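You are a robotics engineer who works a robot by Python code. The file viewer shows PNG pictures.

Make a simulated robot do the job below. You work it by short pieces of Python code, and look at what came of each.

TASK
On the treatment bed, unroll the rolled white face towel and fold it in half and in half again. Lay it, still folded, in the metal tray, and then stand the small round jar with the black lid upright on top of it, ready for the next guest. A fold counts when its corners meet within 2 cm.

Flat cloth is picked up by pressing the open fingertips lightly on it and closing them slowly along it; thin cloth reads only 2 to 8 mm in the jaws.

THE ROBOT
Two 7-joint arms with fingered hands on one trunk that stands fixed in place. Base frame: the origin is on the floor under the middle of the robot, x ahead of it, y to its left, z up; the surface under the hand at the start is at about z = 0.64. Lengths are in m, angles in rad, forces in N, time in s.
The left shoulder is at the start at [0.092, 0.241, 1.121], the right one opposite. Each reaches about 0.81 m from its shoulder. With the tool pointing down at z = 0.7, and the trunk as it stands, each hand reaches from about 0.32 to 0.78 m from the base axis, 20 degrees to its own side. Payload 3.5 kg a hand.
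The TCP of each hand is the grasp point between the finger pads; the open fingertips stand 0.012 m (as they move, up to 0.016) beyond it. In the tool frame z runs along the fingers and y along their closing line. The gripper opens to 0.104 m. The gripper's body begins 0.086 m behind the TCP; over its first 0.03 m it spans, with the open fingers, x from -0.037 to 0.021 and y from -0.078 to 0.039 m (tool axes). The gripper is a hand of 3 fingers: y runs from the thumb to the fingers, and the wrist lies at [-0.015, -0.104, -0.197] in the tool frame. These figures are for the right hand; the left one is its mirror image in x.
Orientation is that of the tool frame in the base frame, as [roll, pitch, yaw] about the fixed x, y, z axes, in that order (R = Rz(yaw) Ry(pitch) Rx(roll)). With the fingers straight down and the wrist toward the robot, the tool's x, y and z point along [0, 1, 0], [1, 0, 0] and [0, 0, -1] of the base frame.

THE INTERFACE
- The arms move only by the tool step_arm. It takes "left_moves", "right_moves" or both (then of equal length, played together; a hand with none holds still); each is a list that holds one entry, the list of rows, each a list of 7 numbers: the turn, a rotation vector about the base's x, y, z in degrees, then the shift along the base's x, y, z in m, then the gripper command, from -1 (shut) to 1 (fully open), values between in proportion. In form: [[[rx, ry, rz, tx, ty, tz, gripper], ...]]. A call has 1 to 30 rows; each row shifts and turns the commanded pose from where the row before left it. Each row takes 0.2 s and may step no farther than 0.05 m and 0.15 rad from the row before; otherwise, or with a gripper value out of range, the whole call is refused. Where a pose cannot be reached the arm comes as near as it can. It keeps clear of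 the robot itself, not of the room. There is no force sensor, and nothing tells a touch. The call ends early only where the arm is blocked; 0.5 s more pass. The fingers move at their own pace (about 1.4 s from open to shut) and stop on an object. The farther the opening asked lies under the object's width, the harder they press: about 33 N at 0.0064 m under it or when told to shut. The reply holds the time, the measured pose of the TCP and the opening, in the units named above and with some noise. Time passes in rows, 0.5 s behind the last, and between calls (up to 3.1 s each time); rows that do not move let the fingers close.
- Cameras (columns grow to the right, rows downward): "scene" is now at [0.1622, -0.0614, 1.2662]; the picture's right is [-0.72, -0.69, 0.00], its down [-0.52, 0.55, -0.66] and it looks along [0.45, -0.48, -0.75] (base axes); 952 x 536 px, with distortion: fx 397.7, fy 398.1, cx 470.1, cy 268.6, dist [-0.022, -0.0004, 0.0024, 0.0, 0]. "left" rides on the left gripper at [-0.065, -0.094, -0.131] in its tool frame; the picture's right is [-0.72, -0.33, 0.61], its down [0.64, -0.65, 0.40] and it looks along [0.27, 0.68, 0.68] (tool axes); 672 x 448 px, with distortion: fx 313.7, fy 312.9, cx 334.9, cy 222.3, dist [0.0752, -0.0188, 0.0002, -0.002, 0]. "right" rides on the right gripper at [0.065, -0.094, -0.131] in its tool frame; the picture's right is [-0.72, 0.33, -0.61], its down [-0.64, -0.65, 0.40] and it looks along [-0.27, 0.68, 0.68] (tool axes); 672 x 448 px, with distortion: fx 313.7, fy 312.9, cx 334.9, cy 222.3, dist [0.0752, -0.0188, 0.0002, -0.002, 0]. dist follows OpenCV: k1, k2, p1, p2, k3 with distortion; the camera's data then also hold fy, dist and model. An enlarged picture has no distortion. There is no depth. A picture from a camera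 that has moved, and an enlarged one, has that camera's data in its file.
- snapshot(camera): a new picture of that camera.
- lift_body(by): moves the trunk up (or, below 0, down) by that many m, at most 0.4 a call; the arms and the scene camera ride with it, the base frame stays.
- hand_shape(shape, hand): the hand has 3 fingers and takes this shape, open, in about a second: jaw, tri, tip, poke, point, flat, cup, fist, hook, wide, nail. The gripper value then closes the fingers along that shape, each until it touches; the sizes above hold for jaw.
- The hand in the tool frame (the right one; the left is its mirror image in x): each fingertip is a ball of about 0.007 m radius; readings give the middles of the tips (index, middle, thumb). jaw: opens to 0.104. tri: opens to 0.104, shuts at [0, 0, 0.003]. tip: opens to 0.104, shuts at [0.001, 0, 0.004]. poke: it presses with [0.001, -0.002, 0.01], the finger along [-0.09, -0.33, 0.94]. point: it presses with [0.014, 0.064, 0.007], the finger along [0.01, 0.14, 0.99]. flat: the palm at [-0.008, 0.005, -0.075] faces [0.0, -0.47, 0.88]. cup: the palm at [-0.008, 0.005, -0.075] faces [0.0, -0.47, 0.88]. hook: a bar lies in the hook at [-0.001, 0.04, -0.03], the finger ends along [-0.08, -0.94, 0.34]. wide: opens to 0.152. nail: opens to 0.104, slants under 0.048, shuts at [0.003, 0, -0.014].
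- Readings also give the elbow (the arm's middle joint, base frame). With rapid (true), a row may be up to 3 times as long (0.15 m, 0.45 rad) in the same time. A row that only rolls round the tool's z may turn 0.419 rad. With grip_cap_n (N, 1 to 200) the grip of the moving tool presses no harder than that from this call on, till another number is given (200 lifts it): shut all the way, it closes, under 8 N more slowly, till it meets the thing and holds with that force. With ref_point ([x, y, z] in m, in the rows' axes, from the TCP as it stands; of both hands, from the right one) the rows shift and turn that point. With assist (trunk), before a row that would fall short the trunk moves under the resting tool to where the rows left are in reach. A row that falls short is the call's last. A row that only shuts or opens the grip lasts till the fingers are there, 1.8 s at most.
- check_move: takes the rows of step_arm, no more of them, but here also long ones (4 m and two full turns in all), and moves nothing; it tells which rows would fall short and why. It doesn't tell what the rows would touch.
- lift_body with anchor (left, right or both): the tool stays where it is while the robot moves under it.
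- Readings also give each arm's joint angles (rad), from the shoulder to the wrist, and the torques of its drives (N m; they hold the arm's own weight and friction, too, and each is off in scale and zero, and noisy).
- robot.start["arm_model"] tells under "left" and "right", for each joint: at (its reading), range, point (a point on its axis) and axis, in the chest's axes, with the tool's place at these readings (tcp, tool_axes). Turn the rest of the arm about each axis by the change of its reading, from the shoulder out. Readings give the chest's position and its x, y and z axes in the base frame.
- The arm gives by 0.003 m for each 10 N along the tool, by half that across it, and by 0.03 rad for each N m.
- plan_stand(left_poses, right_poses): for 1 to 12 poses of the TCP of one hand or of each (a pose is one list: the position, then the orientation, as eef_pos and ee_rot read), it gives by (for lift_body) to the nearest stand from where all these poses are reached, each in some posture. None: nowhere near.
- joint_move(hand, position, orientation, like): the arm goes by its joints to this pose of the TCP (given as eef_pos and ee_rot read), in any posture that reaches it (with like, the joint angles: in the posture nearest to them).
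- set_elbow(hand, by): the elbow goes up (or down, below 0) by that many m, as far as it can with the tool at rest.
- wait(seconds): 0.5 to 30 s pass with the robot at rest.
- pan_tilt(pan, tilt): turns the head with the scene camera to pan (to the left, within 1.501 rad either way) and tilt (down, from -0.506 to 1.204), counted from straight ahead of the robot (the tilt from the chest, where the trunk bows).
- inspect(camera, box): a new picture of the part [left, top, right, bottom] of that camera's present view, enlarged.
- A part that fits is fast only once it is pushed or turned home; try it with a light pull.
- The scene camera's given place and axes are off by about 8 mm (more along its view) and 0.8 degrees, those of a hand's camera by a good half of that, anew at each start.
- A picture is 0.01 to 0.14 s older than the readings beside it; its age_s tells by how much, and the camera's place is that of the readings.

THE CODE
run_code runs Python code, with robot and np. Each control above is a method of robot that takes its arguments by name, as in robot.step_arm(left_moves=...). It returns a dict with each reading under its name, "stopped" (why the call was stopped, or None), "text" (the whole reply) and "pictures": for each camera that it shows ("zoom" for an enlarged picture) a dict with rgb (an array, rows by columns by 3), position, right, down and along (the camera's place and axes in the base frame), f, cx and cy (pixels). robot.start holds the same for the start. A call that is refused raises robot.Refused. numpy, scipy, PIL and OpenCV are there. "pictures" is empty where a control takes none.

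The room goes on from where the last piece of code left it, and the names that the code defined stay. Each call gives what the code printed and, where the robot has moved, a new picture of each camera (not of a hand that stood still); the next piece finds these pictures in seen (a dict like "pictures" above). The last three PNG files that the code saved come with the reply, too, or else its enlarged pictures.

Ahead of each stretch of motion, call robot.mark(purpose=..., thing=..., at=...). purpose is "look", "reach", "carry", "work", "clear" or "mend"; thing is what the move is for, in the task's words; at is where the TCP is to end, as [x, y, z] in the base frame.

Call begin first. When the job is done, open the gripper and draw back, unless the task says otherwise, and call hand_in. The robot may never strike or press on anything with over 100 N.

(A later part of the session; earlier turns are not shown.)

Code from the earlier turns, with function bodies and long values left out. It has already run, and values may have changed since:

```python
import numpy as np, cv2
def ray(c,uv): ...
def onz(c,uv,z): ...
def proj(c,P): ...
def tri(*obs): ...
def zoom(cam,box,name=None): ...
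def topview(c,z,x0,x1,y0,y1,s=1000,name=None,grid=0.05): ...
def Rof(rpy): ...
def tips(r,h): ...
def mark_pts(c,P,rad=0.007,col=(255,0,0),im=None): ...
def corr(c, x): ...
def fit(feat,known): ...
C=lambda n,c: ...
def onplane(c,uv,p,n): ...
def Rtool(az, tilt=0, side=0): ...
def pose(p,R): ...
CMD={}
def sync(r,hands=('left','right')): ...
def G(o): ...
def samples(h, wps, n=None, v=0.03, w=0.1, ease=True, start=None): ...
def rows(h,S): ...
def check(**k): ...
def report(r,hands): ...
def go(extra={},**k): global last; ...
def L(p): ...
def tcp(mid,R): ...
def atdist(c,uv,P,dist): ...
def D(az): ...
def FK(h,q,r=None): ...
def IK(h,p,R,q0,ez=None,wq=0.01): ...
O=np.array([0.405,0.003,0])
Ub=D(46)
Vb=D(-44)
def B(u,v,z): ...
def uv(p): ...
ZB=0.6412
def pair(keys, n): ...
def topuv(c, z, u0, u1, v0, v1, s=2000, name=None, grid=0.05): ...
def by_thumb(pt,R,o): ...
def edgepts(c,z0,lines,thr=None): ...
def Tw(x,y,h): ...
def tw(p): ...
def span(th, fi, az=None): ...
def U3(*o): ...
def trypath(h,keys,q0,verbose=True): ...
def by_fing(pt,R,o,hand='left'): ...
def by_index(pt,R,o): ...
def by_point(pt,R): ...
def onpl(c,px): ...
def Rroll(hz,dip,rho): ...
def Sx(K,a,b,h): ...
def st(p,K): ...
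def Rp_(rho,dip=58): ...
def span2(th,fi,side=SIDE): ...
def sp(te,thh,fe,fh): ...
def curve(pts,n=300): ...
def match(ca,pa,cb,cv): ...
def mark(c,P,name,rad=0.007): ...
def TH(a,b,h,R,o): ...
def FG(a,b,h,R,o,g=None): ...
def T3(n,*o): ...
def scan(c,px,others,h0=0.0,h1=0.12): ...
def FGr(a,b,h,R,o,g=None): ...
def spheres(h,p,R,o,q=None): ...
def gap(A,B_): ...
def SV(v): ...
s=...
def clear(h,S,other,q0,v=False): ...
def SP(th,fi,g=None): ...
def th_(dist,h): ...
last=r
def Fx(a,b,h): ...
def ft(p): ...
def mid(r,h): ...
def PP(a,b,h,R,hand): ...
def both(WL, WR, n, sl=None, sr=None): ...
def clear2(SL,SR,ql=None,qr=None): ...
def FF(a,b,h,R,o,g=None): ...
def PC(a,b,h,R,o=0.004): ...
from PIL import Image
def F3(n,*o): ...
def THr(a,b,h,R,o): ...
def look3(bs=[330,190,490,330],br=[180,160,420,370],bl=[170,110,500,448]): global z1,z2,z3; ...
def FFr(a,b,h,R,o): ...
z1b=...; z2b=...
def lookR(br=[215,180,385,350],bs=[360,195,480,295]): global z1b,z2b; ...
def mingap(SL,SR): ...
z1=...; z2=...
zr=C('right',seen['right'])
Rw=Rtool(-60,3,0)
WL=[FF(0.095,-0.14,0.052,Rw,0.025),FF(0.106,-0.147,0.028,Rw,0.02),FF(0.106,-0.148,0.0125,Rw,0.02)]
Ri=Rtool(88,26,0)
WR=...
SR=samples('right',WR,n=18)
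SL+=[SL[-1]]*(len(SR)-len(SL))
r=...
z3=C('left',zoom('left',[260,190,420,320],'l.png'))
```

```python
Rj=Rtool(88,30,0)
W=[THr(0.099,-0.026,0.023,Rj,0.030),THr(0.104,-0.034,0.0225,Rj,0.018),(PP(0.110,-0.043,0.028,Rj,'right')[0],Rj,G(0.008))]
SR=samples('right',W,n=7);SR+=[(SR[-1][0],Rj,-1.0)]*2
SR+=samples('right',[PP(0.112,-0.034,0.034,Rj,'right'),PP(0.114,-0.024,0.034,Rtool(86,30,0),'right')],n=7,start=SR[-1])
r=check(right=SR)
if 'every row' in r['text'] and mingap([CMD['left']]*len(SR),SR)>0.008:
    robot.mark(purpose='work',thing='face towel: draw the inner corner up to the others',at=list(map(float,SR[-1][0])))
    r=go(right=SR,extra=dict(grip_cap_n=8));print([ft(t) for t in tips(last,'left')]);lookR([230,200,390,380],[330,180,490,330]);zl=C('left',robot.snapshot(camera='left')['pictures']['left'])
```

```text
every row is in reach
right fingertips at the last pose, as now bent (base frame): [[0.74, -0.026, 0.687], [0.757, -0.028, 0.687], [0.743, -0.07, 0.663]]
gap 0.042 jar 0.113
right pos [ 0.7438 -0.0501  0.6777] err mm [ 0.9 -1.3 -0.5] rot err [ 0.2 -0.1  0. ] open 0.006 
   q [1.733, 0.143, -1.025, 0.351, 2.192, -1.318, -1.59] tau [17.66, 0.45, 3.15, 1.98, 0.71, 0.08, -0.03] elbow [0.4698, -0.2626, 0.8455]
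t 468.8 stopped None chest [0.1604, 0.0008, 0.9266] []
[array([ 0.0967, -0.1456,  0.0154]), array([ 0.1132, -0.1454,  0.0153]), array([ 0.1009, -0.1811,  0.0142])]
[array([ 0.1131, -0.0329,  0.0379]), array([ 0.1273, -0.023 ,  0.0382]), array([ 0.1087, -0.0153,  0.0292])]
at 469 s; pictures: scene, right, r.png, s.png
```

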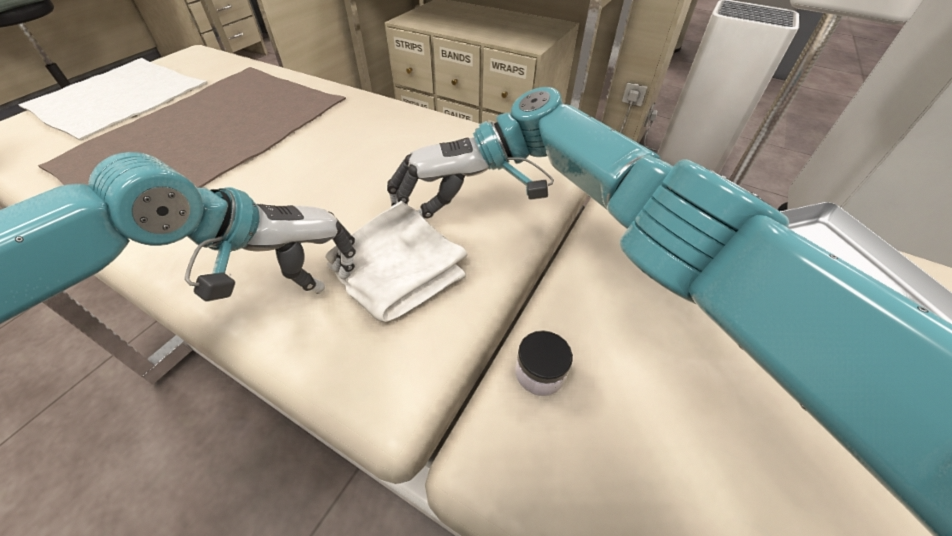

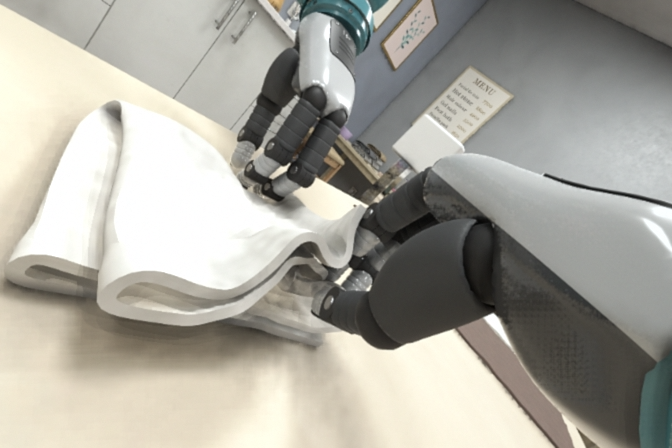

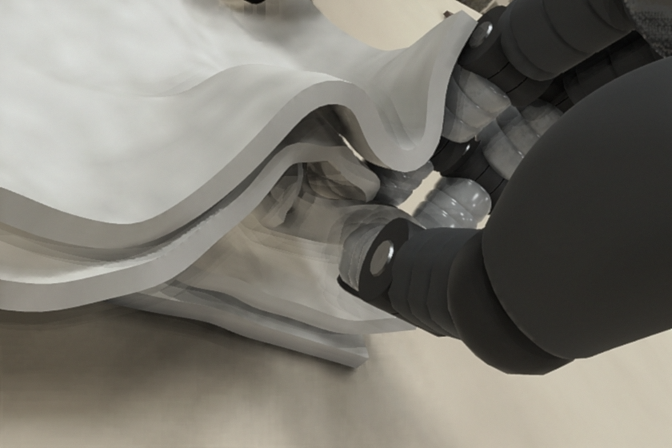

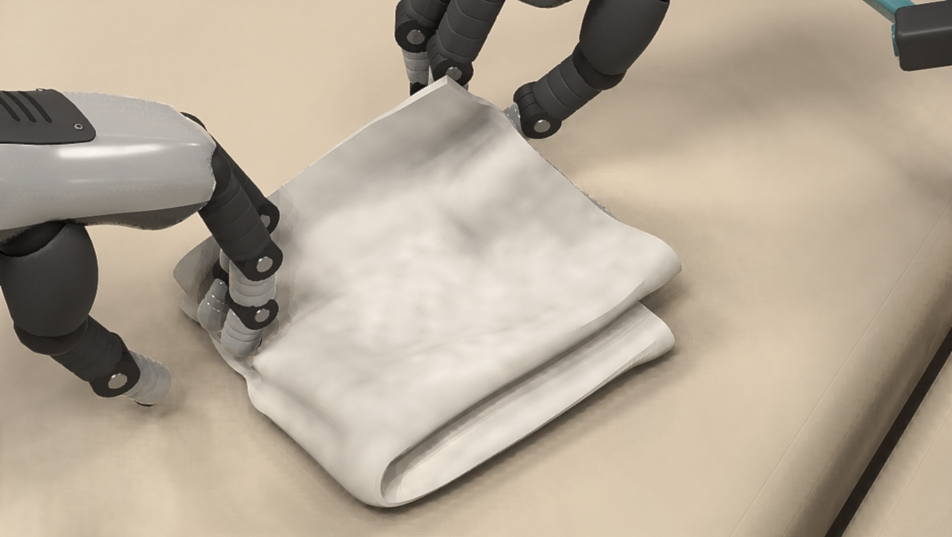

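```python
SL=samples('left',[FF(0.106,-0.148,0.0195,Rw,0.02),FF(0.106,-0.156,0.0195,Rw,0.02),FF(0.106,-0.158,0.0145,Rw,0.02)],n=7)
r=check(left=SL)
if 'every row' in r['text']:
    robot.mark(purpose='work',thing='face towel: draw the outer layer back over the inner one',at=list(map(float,SL[-1][0])))
    r=go(left=SL);print([ft(t) for t in tips(last,'left')],last['right_joint torques']);lookR([230,200,390,380],[320,180,490,330]);z3=C('left',zoom('left',[200,30,520,330],'l.png'))
```

```text
every row is in reach
left fingertips at the last pose, as now bent (base frame): [[0.668, 0.064, 0.656], [0.683, 0.072, 0.656], [0.656, 0.097, 0.655]]
left pos [0.6645 0.0834 0.6591] err mm [-3.2  1.6 -1.4] rot err [ 0.2  0.2 -0.3] open 0.0212 
   q [1.824, 0.63, -1.484, 1.567, 1.506, -0.848, -0.161] tau [12.91, 0.56, 7.79, 0.53, 0.37, 0.71, -0.31] elbow [0.431, 0.3943, 0.8662]
t 470.4 stopped None chest [0.1607, 0.0005, 0.9265] []
[array([ 0.0974, -0.1586,  0.0149]), array([ 0.1138, -0.1593,  0.0149]), array([ 0.1017, -0.1941,  0.0139])] [17.02, -0.89, 3.12, 2.53, 0.82, -0.01, 0.05]
[array([ 0.1133, -0.0323,  0.0377]), array([ 0.1268, -0.0204,  0.0375]), array([ 0.1096, -0.0139,  0.0297])]
at 470 s; pictures: scene, left, r.png, s.png, l.png
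```

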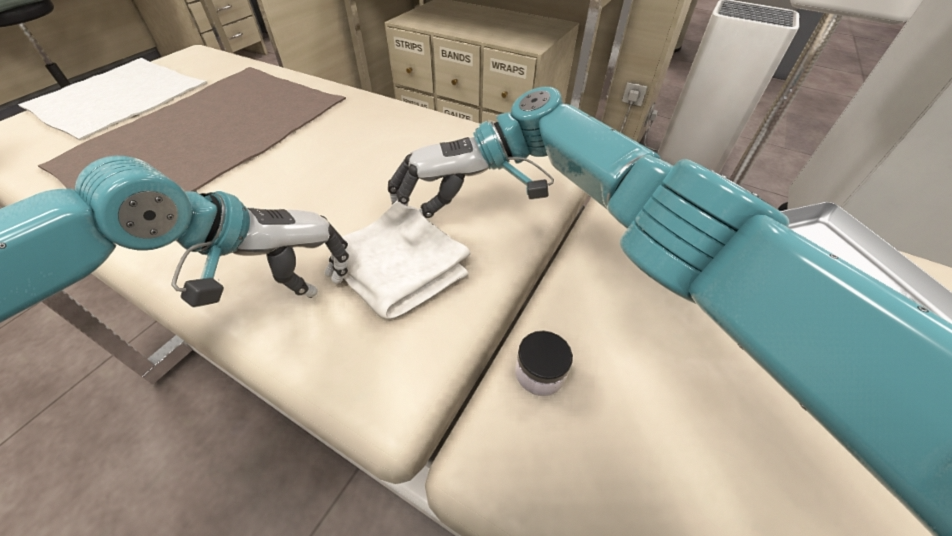

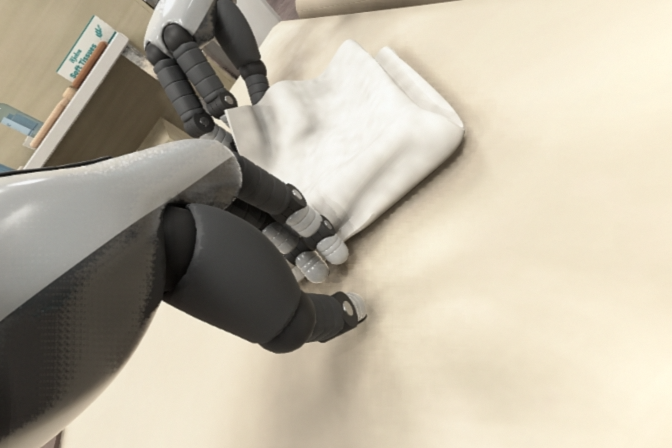

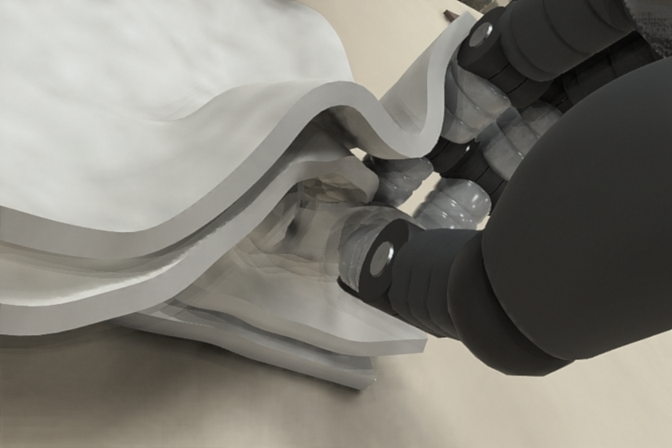

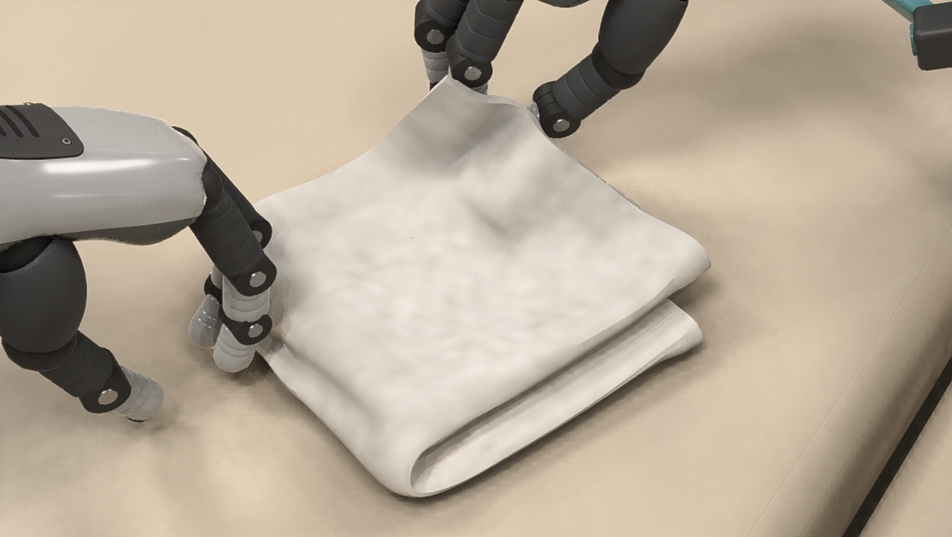

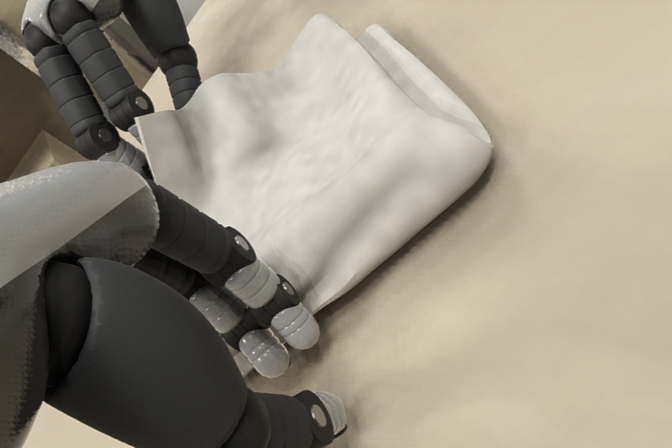

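```python
zr=C('right',robot.snapshot(camera='right')['pictures']['right']);Image.fromarray(zr['rgb']).save('r.png')
print('K3',ft(onz(z2b,(424,345),ZB+0.015)),'K1',ft(onz(z2b,(372,382),ZB+0.003)))
F3('Uflap',(z1b,(707,264)),(z3,(318,16)))
F3('Ulow',(z1b,(700,337)),(z3,(374,27)))
F3('closed',(z1b,(415,490)),(z3,(490,146)))
F3('K2',(z1b,(450,75)),(z3,(138,120)),(z2b,(472,14)))
print('crease',[ft(onz(z3,px,ZB+0.006))[:2] for px in [(245,372),(320,310),(380,265),(450,210)]])
```

```text
K3 [ 0.1432 -0.0069  0.015 ] K1 [ 0.1345 -0.0037  0.003 ]
Uflap [0.0103 0.003  0.0277] [0.0044, 0.0044]
Ulow [-0.0063 -0.0146  0.0097] [0.0026, 0.0026]
closed [ 0.0035 -0.1388  0.0096] [0.0006, 0.0006]
K2 [ 0.1082 -0.0417  0.0793] [0.0014, 0.0014, 0.001]
crease [array([ 0.1373, -0.1471]), array([ 0.0922, -0.1464]), array([ 0.061 , -0.1479]), array([ 0.028 , -0.1484])]
at 470 s; pictures: r.png
```

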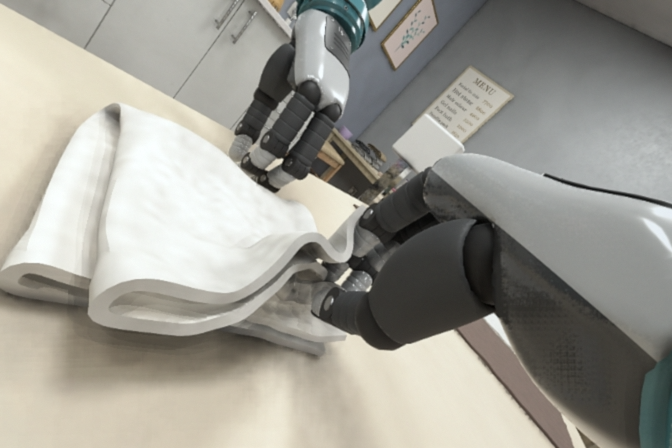

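```python
SL=samples('left',[FF(0.110,-0.160,0.028,Rw,0.02),FF(0.130,-0.152,0.034,Rw,0.02)],n=5)
r=check(left=SL)
if 'every row' in r['text']:
    robot.mark(purpose='reach',thing='face towel: outer crease at the open end',at=list(map(float,SL[-1][0])))
    r=go(left=SL);print([ft(t) for t in tips(last,'left')])
    zs_=C('scene',zoom('scene',[315,225,385,300],'s.png'));z3=C('left',zoom('left',[270,170,440,320],'l.png'))
```

```text
every row is in reach
left fingertips at the last pose, as now bent (base frame): [[0.692, 0.069, 0.676], [0.707, 0.078, 0.676], [0.68, 0.103, 0.675]]
left pos [0.6901 0.0883 0.6796] err mm [-1.8  1.1 -0.4] rot err [ 0.2  0.2 -0.3] open 0.0212 
   q [1.864, 0.588, -1.463, 1.447, 1.599, -0.892, -0.262] tau [13.88, 0.73, 7.34, 0.5, 0.38, 0.68, -0.29] elbow [0.4427, 0.3865, 0.8743]
t 471.7 stopped None chest [0.1607, 0.0004, 0.9266] []
[array([ 0.1225, -0.1514,  0.0354]), array([ 0.1389, -0.1522,  0.0354]), array([ 0.1267, -0.187 ,  0.0344])]
at 472 s; pictures: scene, left, s.png, l.png
```

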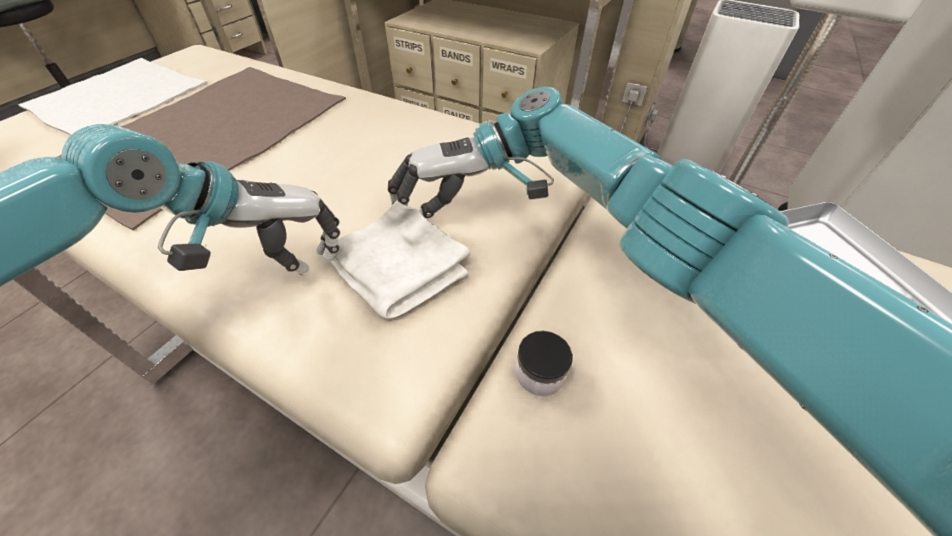

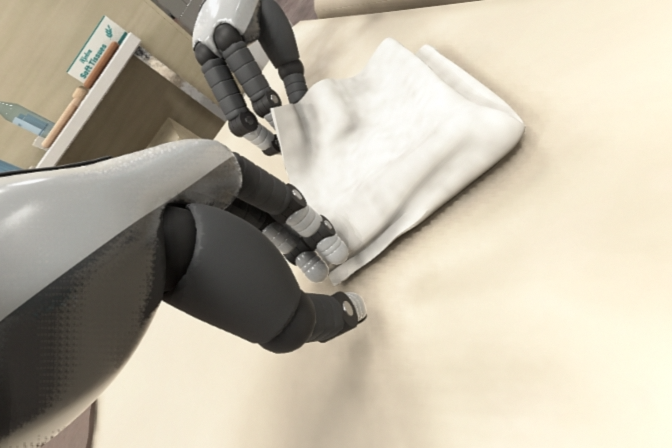

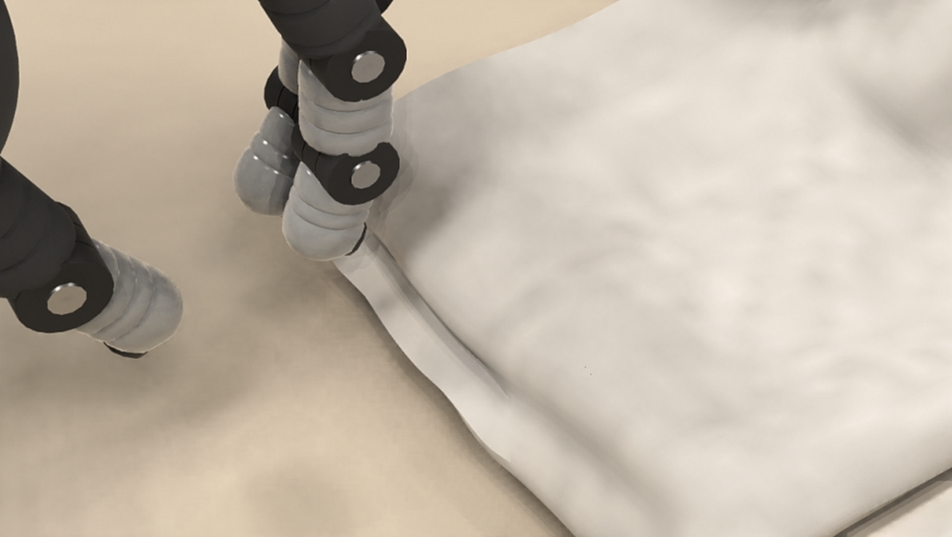

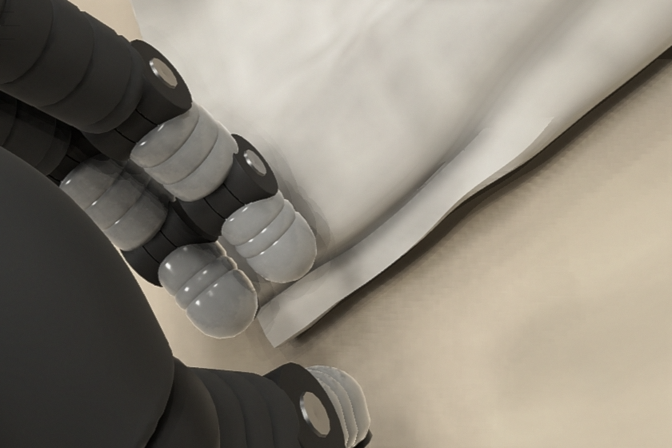

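```python
Rx=Rtool(-58,2,0)
WL=[FF(0.118,-0.135,0.050,Rw,0.025),FF(0.106,-0.106,0.048,Rx,0.035),FF(0.105,-0.101,0.038,Rx,0.04),FF(0.105,-0.102,0.0265,Rx,0.04)]
SL=samples('left',WL,n=9)
SL+=samples('left',[FF(0.103,-0.122,0.0255,Rx,0.04)],n=6,start=SL[-1])
SR=samples('right',[PP(0.112,-0.023,0.029,Rtool(86,30,0),'right')],n=4);SR+=[SR[-1]]*(len(SL)-len(SR))
r=check(left=SL,right=SR)
if 'every row' in r['text'] and mingap(SL,SR)>0.008:
    robot.mark(purpose='work',thing='face towel: draw the top layer back to the inner corner',at=list(map(float,SL[-1][0])))
    r=go(left=SL,right=SR);print([ft(t) for t in tips(last,'left')]);lookR([230,180,390,380],[320,180,490,330]);z3=C('left',zoom('left',[200,60,560,350],'l.png'))
```

```text
every row is in reach
left fingertips at the last pose, as now bent (base frame): [[0.676, 0.039, 0.667], [0.691, 0.048, 0.667], [0.663, 0.072, 0.667]]
right fingertips at the last pose, as now bent (base frame): [[0.737, -0.042, 0.674], [0.754, -0.045, 0.674], [0.742, -0.06, 0.667]]
gap 0.024 jar 0.119
left pos [0.673  0.056  0.6705] err mm [-2.5 -0.3 -1. ] rot err [-0.2  0.1 -0.3] open 0.041 
   q [1.871, 0.55, -1.51, 1.525, 1.478, -0.86, -0.061] tau [13.55, 1.08, 7.47, 0.75, 0.2, 0.57, -0.25] elbow [0.4502, 0.3734, 0.8729]
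right pos [ 0.7423 -0.0504  0.6725] err mm [ 0.8  0.2 -0.7] rot err [ 0.1 -0.1  0. ] open 0.006 
   q [1.716, 0.164, -1.021, 0.393, 2.187, -1.304, -1.581] tau [17.04, -0.41, 3.08, 2.48, 0.79, -0.04, 0.05] elbow [0.4669, -0.2659, 0.8398]
t 475.2 stopped None chest [0.1608, 0.0005, 0.9263] []
[array([ 0.0943, -0.1205,  0.0269]), array([ 0.1111, -0.1212,  0.0259]), array([ 0.0947, -0.1755,  0.0246])]
[array([ 0.1117, -0.0333,  0.0327]), array([ 0.1252, -0.0215,  0.0325]), array([ 0.1079, -0.015 ,  0.0247])]
at 475 s; pictures: scene, right, left, r.png, s.png, l.png
```

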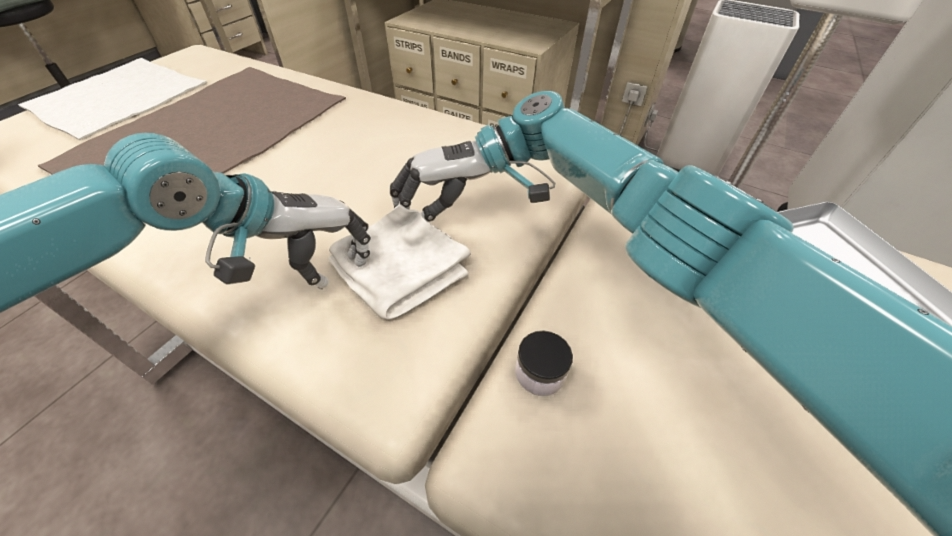

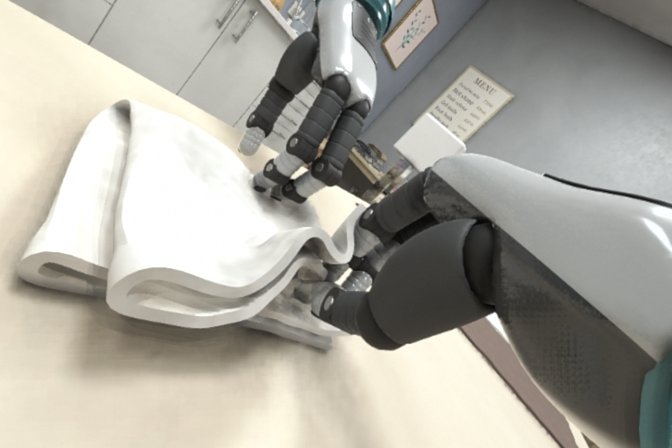

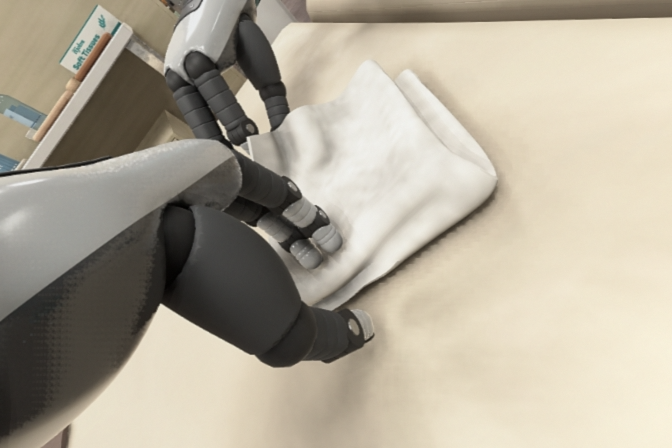

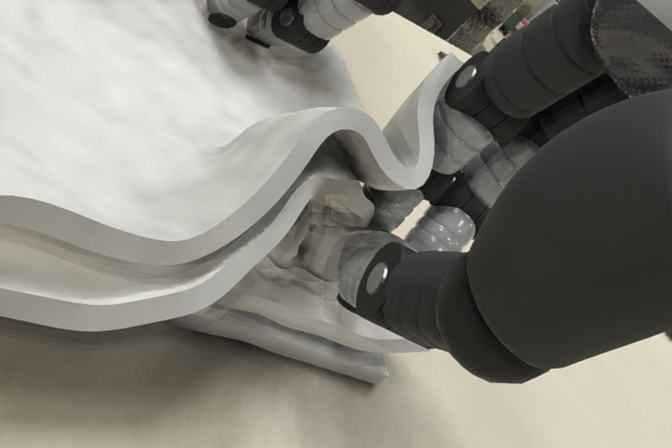

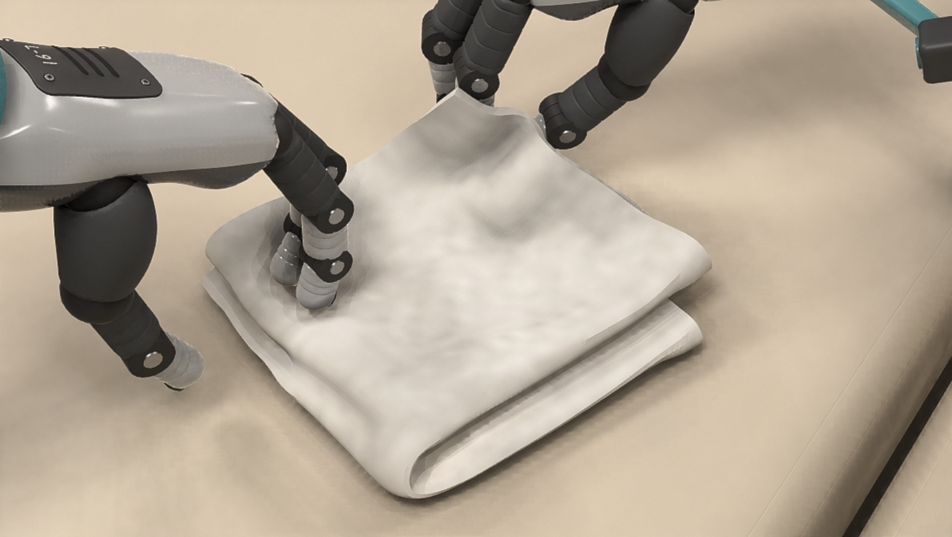

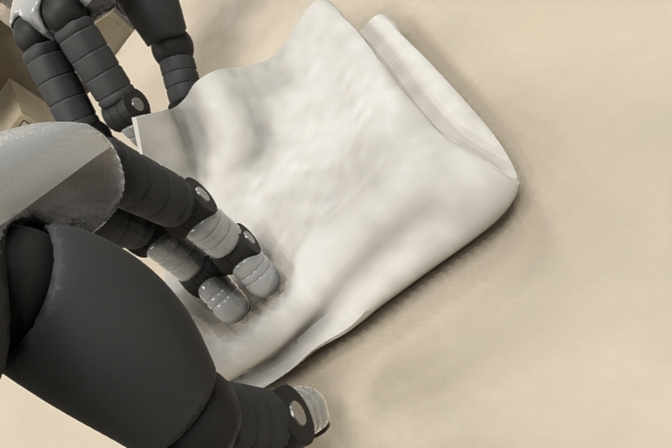

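```python
Rg2=Rtool(86,30,0)
SR=samples('right',[(CMD['right'][0],Rg2,G(0.008)),FFr(0.119,-0.027,0.039,Rg2,0.02),FFr(0.121,-0.006,0.042,Rtool(80,28,0),0.024),FFr(0.114,0.022,0.048,Rtool(76,26,0),0.035),FFr(0.09,0.035,0.058,Rtool(76,26,0),0.04)],n=13)
SL=[CMD['left']]*9+samples('left',[FF(0.103,-0.124,0.042,Rx,0.04),FF(0.09,-0.125,0.06,Rx,0.04)],n=5)
SR+=[SR[-1]]*(len(SL)-len(SR))
r=check(left=SL,right=SR)
if 'every row' in r['text'] and mingap(SL,SR)>0.008:
    robot.mark(purpose='clear',thing='face towel',at=list(map(float,SR[-1][0])))
    r=go(left=SL,right=SR);lookR([230,130,390,290],[320,180,490,330]);z3=C('left',zoom('left',[230,90,570,400],'l.png'))
```

```text
every row is in reach
left fingertips at the last pose, as now bent (base frame): [[0.669, 0.027, 0.702], [0.684, 0.035, 0.702], [0.645, 0.077, 0.701]]
right fingertips at the last pose, as now bent (base frame): [[0.736, -0.125, 0.691], [0.752, -0.131, 0.691], [0.738, -0.143, 0.684]]
gap 0.044 jar 0.119
left pos [0.6591 0.0534 0.7055] err mm [-3.4  0.2 -0.5] rot err [-0.2  0.1 -0.3] open 0.041 
   q [1.923, 0.574, -1.482, 1.607, 1.477, -0.922, 0.014] tau [13.52, 0.96, 7.59, 0.47, 0.11, 0.63, -0.24] elbow [0.4469, 0.3816, 0.8934]
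right pos [ 0.7401 -0.1364  0.6917] err mm [ 1.3 -2.2  1.1] rot err [ 0.2  0.1 -0.1] open 0.039 
   q [1.649, 0.529, -1.073, 0.911, 2.159, -1.105, -1.281] tau [16.33, 0.61, 5.14, 1.85, 0.75, 0.14, 0.03] elbow [0.4365, -0.3683, 0.8292]
t 478.7 stopped None chest [0.1605, 0.0005, 0.9269] []
[array([0.0825, 0.032 , 0.0586]), array([0.0969, 0.0429, 0.0585]), array([0.0555, 0.0726, 0.0356])]
at 479 s; pictures: scene, right, left, r.png, s.png, l.png
```

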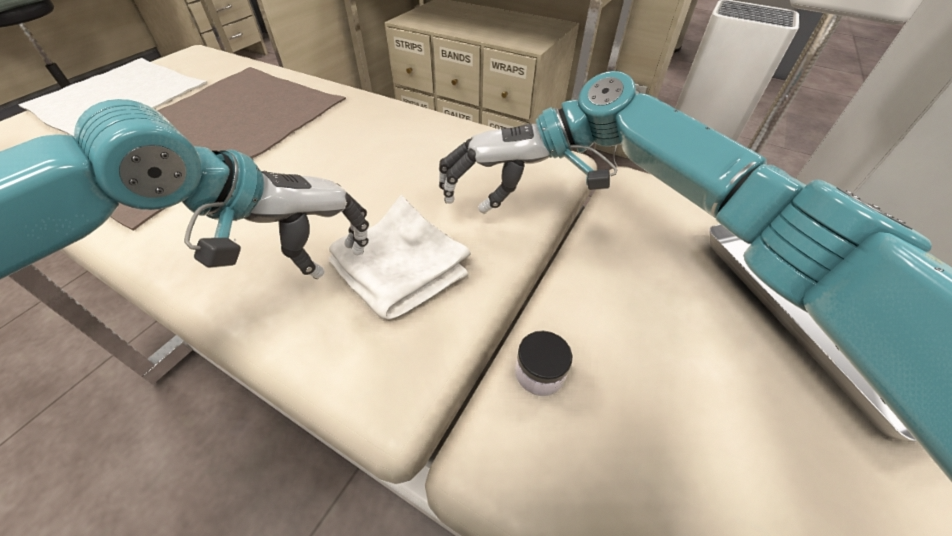

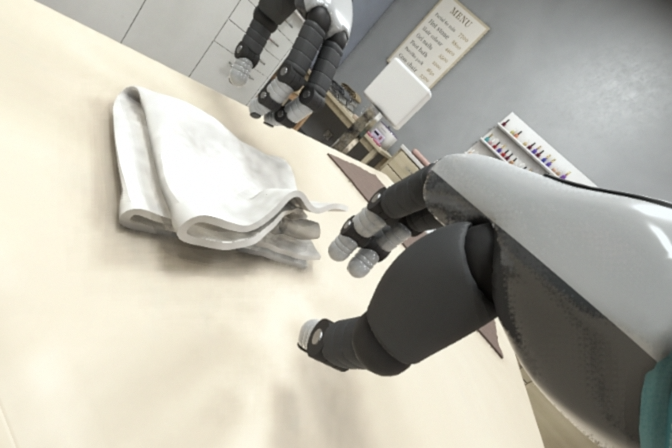

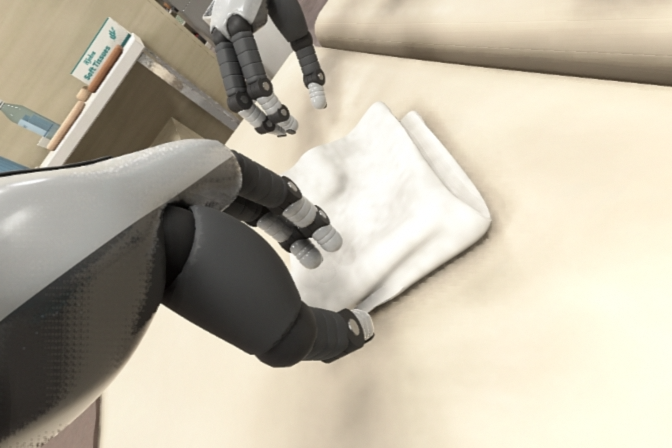

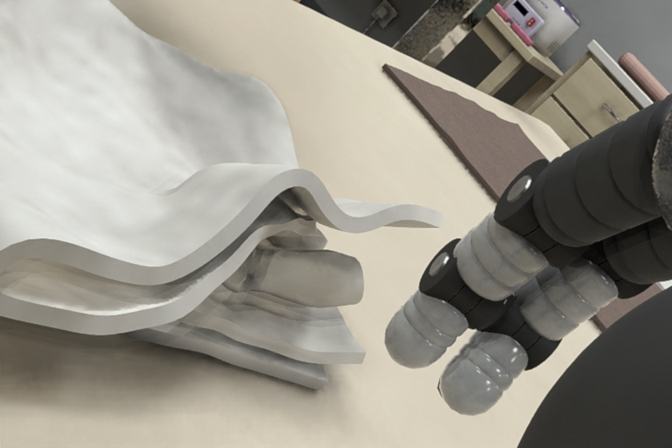

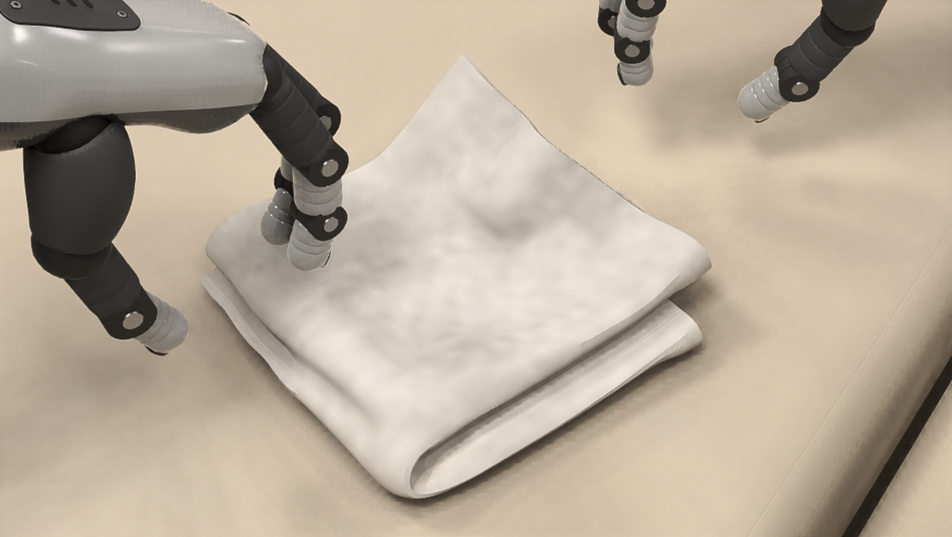

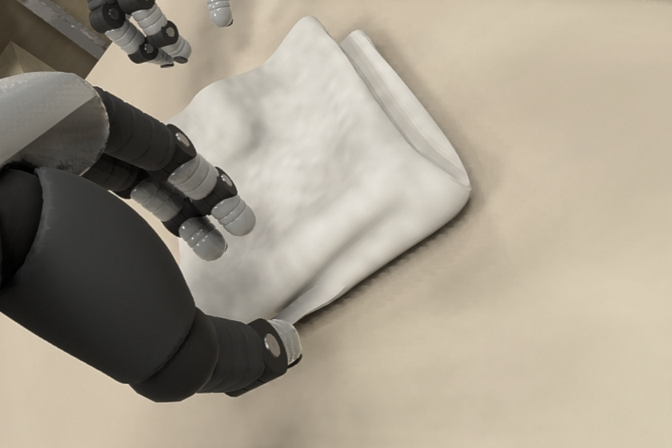

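```python
look3(bs=[330,180,490,330],br=[150,130,430,380],bl=[150,90,520,448])
```

```text
left [array([ 0.0808, -0.1244,  0.0619]), array([ 0.0976, -0.1252,  0.0609]), array([ 0.0812, -0.1794,  0.0596])]
right [array([0.0825, 0.032 , 0.0586]), array([0.0969, 0.0429, 0.0585]), array([0.0555, 0.0726, 0.0356])]
at 479 s; pictures: s.png, r.png, l.png
```

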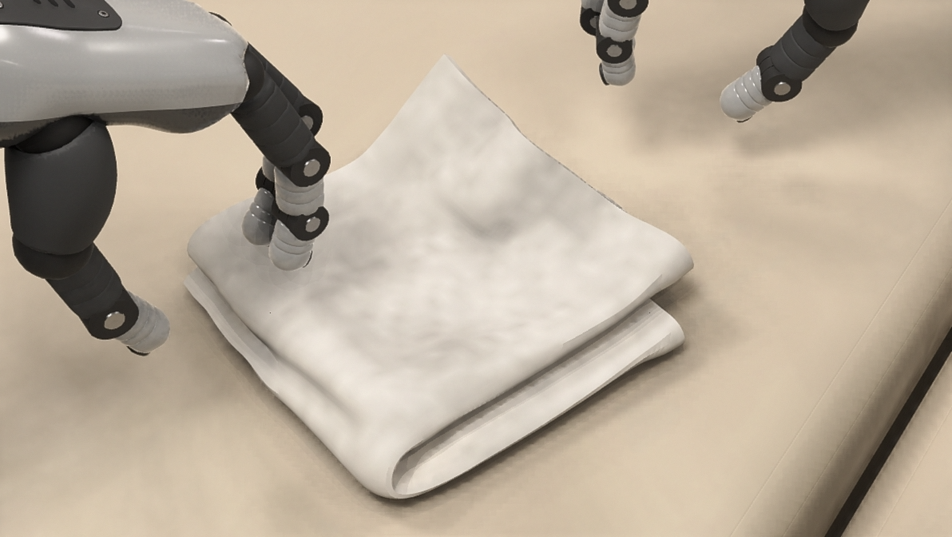

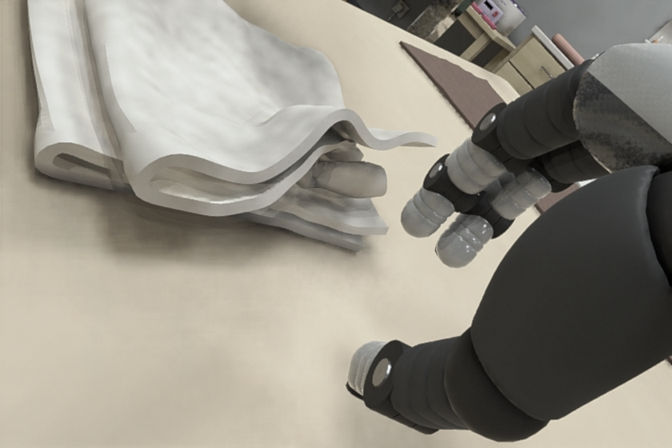

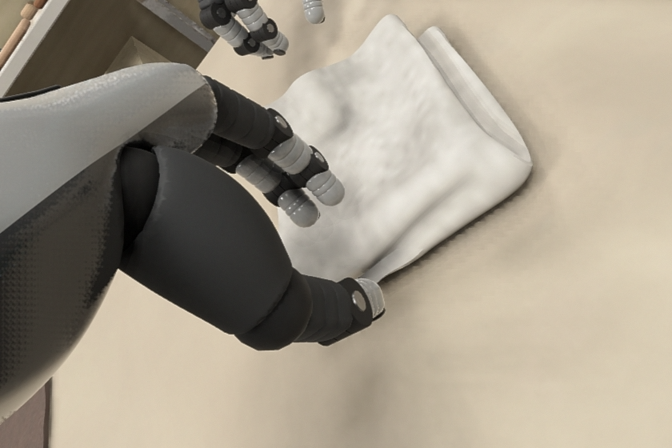

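```python
F3('Uflap',(z1,(692,264)),(z2,(134,188)),(z3,(392,15)))
F3('Ulow',(z1,(683,335)),(z2,(36,163)),(z3,(435,27)))
F3('K2',(z1,(446,56)),(z2,(436,143)))
F3('closed',(z1,(395,492)),(z3,(531,168)))
for n,uv,h in [('crease open top',(189,245),0.02),('crease open low',(186,283),0.008)]:
    print(n,np.round(ft(onz(z1,uv,ZB+h)),4))
for n,uv,h in [('K1',(360,250),0.003),('K3',(388,232),0.013),('K4',(386,180),0.033)]:
    print(n,np.round(ft(onz(z2,uv,ZB+h)),4))
s=robot.snapshot(camera='scene')['pictures']['scene'];Image.fromarray(s['rgb']).save('s.png')
print(last['text'])
```

```text
Uflap [0.0086 0.0051 0.024 ] [0.0018, 0.0018, 0.0033]
Ulow [-0.0075 -0.0137  0.0078] [0.0007, 0.0017, 0.0016]
K2 [ 0.1319 -0.0196  0.0638] [0.0003, 0.0003]
closed [ 0.0052 -0.1398  0.0062] [0.0016, 0.0016]
Traceback (most recent call last):
  File "code318", line 6, in <module>
    print(n,np.round(ft(onz(z1,uv,ZB+h)),4))
                     ~~^^^^^^^^^^^^^^^^^
  File "code232", line 5, in ft
    def ft(p): s=st(p,K2);q=s[:2]-UL;return np.round([q@f1,q@f2,s[2]],4)
                 ~~^^^^^^
  File "code137", line 4, in st
    def st(p,K): q=uv(p)[:2]-K; return np.round([q@e1,q@e2,p[2]-ZB],4)
                   ~~^^^
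TypeError: 'tuple' object is not callable
at 479 s; pictures: none, as the robot has not moved
```

```python
def uv(p): return np.array([(p-O)@Ub,(p-O)@Vb,p[2]-ZB])
F3('Uflap',(z1,(692,264)),(z2,(134,188)),(z3,(392,15)))
for nm,px,hh in [('crease open top',(189,245),0.02),('crease open low',(186,283),0.008)]:
    print(nm,np.round(ft(onz(z1,px,ZB+hh)),4))
for nm,px,hh in [('K1',(360,250),0.003),('K3',(388,232),0.013),('K4',(386,180),0.033)]:
    print(nm,np.round(ft(onz(z2,px,ZB+hh)),4))
s_=robot.snapshot(camera='scene')['pictures']['scene'];Image.fromarray(s_['rgb']).save('s.png')
print(last['text'])
```

```text
Uflap [0.0086 0.0051 0.024 ] [0.0018, 0.0018, 0.0033]
crease open top [ 0.1503 -0.1374  0.02  ]
crease open low [ 0.1446 -0.1453  0.008 ]
K1 [ 0.1326 -0.0051  0.003 ]
K3 [ 0.1472 -0.0106  0.013 ]
K4 [ 0.1324 -0.0239  0.033 ]
clock: 478.7
left_eef_pos: [0.6591, 0.0534, 0.7055]
left_ee_rot: [3.105, 0.004, 0.553]
left_opening: 0.041
left_shape: jaw
left_fingertips: [[-0.0057, 0.0265, 0.0034], [0.0111, 0.0272, 0.0044], [-0.0004, -0.0283, 0.0037]]
left_joint angles: [1.923, 0.574, -1.482, 1.607, 1.477, -0.922, 0.014]
left_joint torques: [13.52, 0.96, 7.59, 0.47, 0.11, 0.63, -0.24]
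left_elbow: [0.4469, 0.3816, 0.8934]
right_eef_pos: [0.7401, -0.1364, 0.6917]
right_ee_rot: [2.685, -0.003, 2.895]
right_opening: 0.039
right_shape: jaw
right_fingertips: [[0.0063, 0.0254, 0.0035], [-0.0117, 0.0264, 0.004], [0.0001, -0.0281, 0.0028]]
right_joint angles: [1.649, 0.529, -1.073, 0.911, 2.159, -1.105, -1.281]
right_joint torques: [16.33, 0.61, 5.14, 1.85, 0.75, 0.14, 0.03]
right_elbow: [0.4365, -0.3683, 0.8292]
left joints allow a turn about the tool's z of: [1.396, -2.967]
right joints allow a turn about the tool's z of: [0.698, -0.349]
trunk travel left (down, up): [-0.021, 0.733]
chest position: [0.1605, 0.0005, 0.9269]
chest axes: [[0.8958, 0.0, -0.4445], [0.0, 1.0, 0.0], [0.4445, 0.0, 0.8958]]
head pan, tilt: [-0.251, 0.85]
at 479 s; pictures: s.png
```

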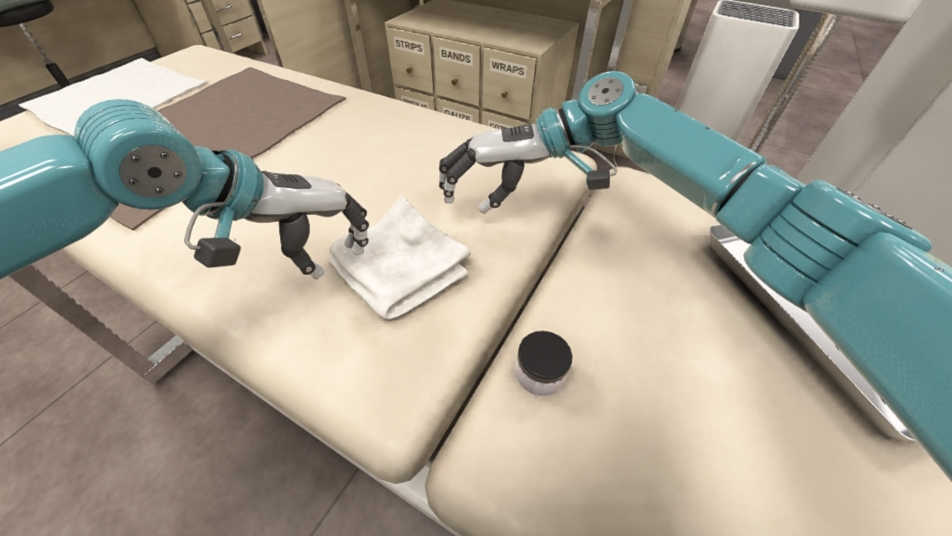

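```python
for px in [(660,285),(600,318),(540,352),(480,392),(430,428)]:
    print('flap edge',np.round(ft(onz(z1,px,ZB+0.022)),4))
for px in [(660,355),(600,390),(540,428),(480,465),(430,490)]:
    print('low edge',np.round(ft(onz(z1,px,ZB+0.005)),4))
Rr_=Rtool(72,36,0);Rl_=Rtool(-62,8,0)
SL,SR=both([FF(0.05,-0.108,0.052,Rl_,0.04),FF(0.029,-0.100,0.040,Rl_,0.04)],[THr(0.012,0.005,0.042,Rr_,0.03),THr(-0.002,-0.024,0.024,Rr_,0.03)],12)
r=check(left=SL,right=SR);mg=mingap(SL,SR)
```

```text
flap edge [ 0.0085 -0.0123  0.022 ]
flap edge [ 0.0106 -0.0404  0.022 ]
flap edge [ 0.0123 -0.0675  0.022 ]
flap edge [ 0.0117 -0.0953  0.022 ]
flap edge [ 0.0102 -0.118   0.022 ]
low edge [-0.0072 -0.0262  0.005 ]
low edge [-0.0052 -0.0543  0.005 ]
low edge [-0.0044 -0.0821  0.005 ]
low edge [-0.0034 -0.1085  0.005 ]
low edge [-0.0004 -0.1282  0.005 ]
every row is in reach
left fingertips at the last pose, as now bent (base frame): [[0.625, -0.022, 0.682], [0.641, -0.015, 0.682], [0.605, 0.029, 0.675]]
right fingertips at the last pose, as now bent (base frame): [[0.646, -0.06, 0.692], [0.662, -0.065, 0.693], [0.638, -0.104, 0.661]]
gap 0.008 jar 0.041
at 479 s; pictures: scene
```

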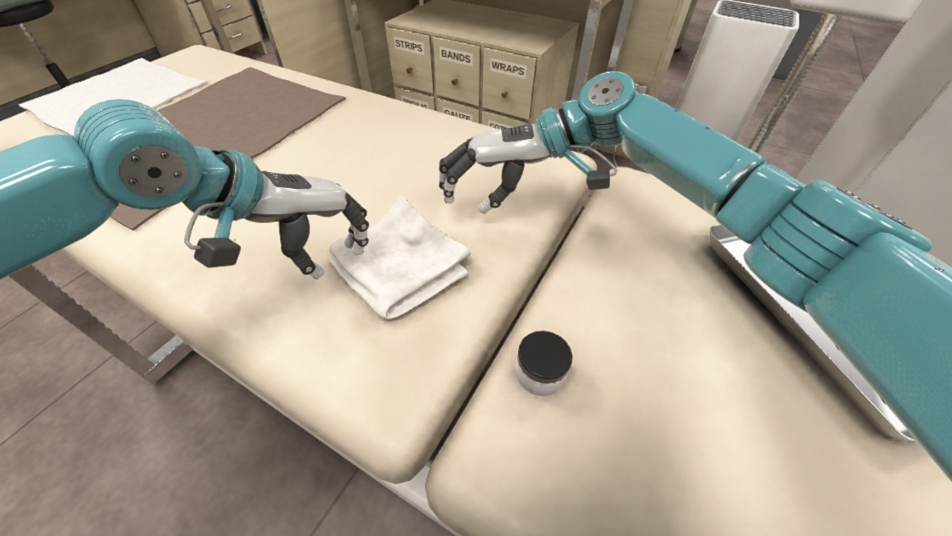

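```python
Rr_=Rtool(70,36,0);Rl_=Rtool(-62,8,0)
SL,SR=both([FF(0.055,-0.112,0.054,Rl_,0.04),FF(0.033,-0.104,0.042,Rl_,0.04),FF(0.029,-0.103,0.030,Rl_,0.04)],
           [THr(0.016,0.012,0.044,Rr_,0.028),THr(-0.002,-0.022,0.030,Rr_,0.026),THr(-0.002,-0.024,0.0115,Rr_,0.026)],15)
r=check(left=SL,right=SR);mg=mingap(SL,SR)
if 'every row' in r['text'] and mg>0.008:
    robot.mark(purpose='mend',thing='white face towel',at=[float(x) for x in SR[-1][0]])
    go(left=SL,right=SR)
    look3(bs=[330,180,490,330],br=[150,130,430,380],bl=[150,90,520,448])
```

```text
every row is in reach
left fingertips at the last pose, as now bent (base frame): [[0.623, -0.019, 0.672], [0.639, -0.012, 0.672], [0.603, 0.032, 0.665]]
right fingertips at the last pose, as now bent (base frame): [[0.647, -0.062, 0.678], [0.663, -0.067, 0.679], [0.637, -0.106, 0.647]]
gap 0.014 jar 0.028
left pos [0.6156 0.0064 0.6727] err mm [-3.7 -1.1 -0.5] rot err [-0.1  0.1 -0.2] open 0.041 
   q [1.826, 0.572, -1.517, 1.775, 1.278, -0.77, 0.164] tau [12.67, 0.47, 7.8, 0.86, 0.14, 0.69, -0.27] elbow [0.4415, 0.3794, 0.8642]
right pos [ 0.6445 -0.0866  0.6671] err mm [ 1.1 -1.8  0.7] rot err [ 0.1 -0.  -0.3] open 0.0255 
   q [1.337, 0.805, -1.073, 1.627, 2.145, -0.576, -1.117] tau [11.37, 3.0, 5.19, 1.82, 0.17, 0.28, 0.02] elbow [0.3636, -0.4395, 0.7809]
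t 482.1 stopped None chest [0.1605, -0.0008, 0.9267] []
left [array([ 0.019 , -0.1021,  0.0319]), array([ 0.0358, -0.1016,  0.0309]), array([ 0.0231, -0.1564,  0.0239])]
right [array([ 0.0177, -0.0496,  0.0338]), array([ 0.0295, -0.0383,  0.0348]), array([-0.0017, -0.0236,  0.0119])]
at 482 s; pictures: scene, right, left, s.png, r.png, l.png
```

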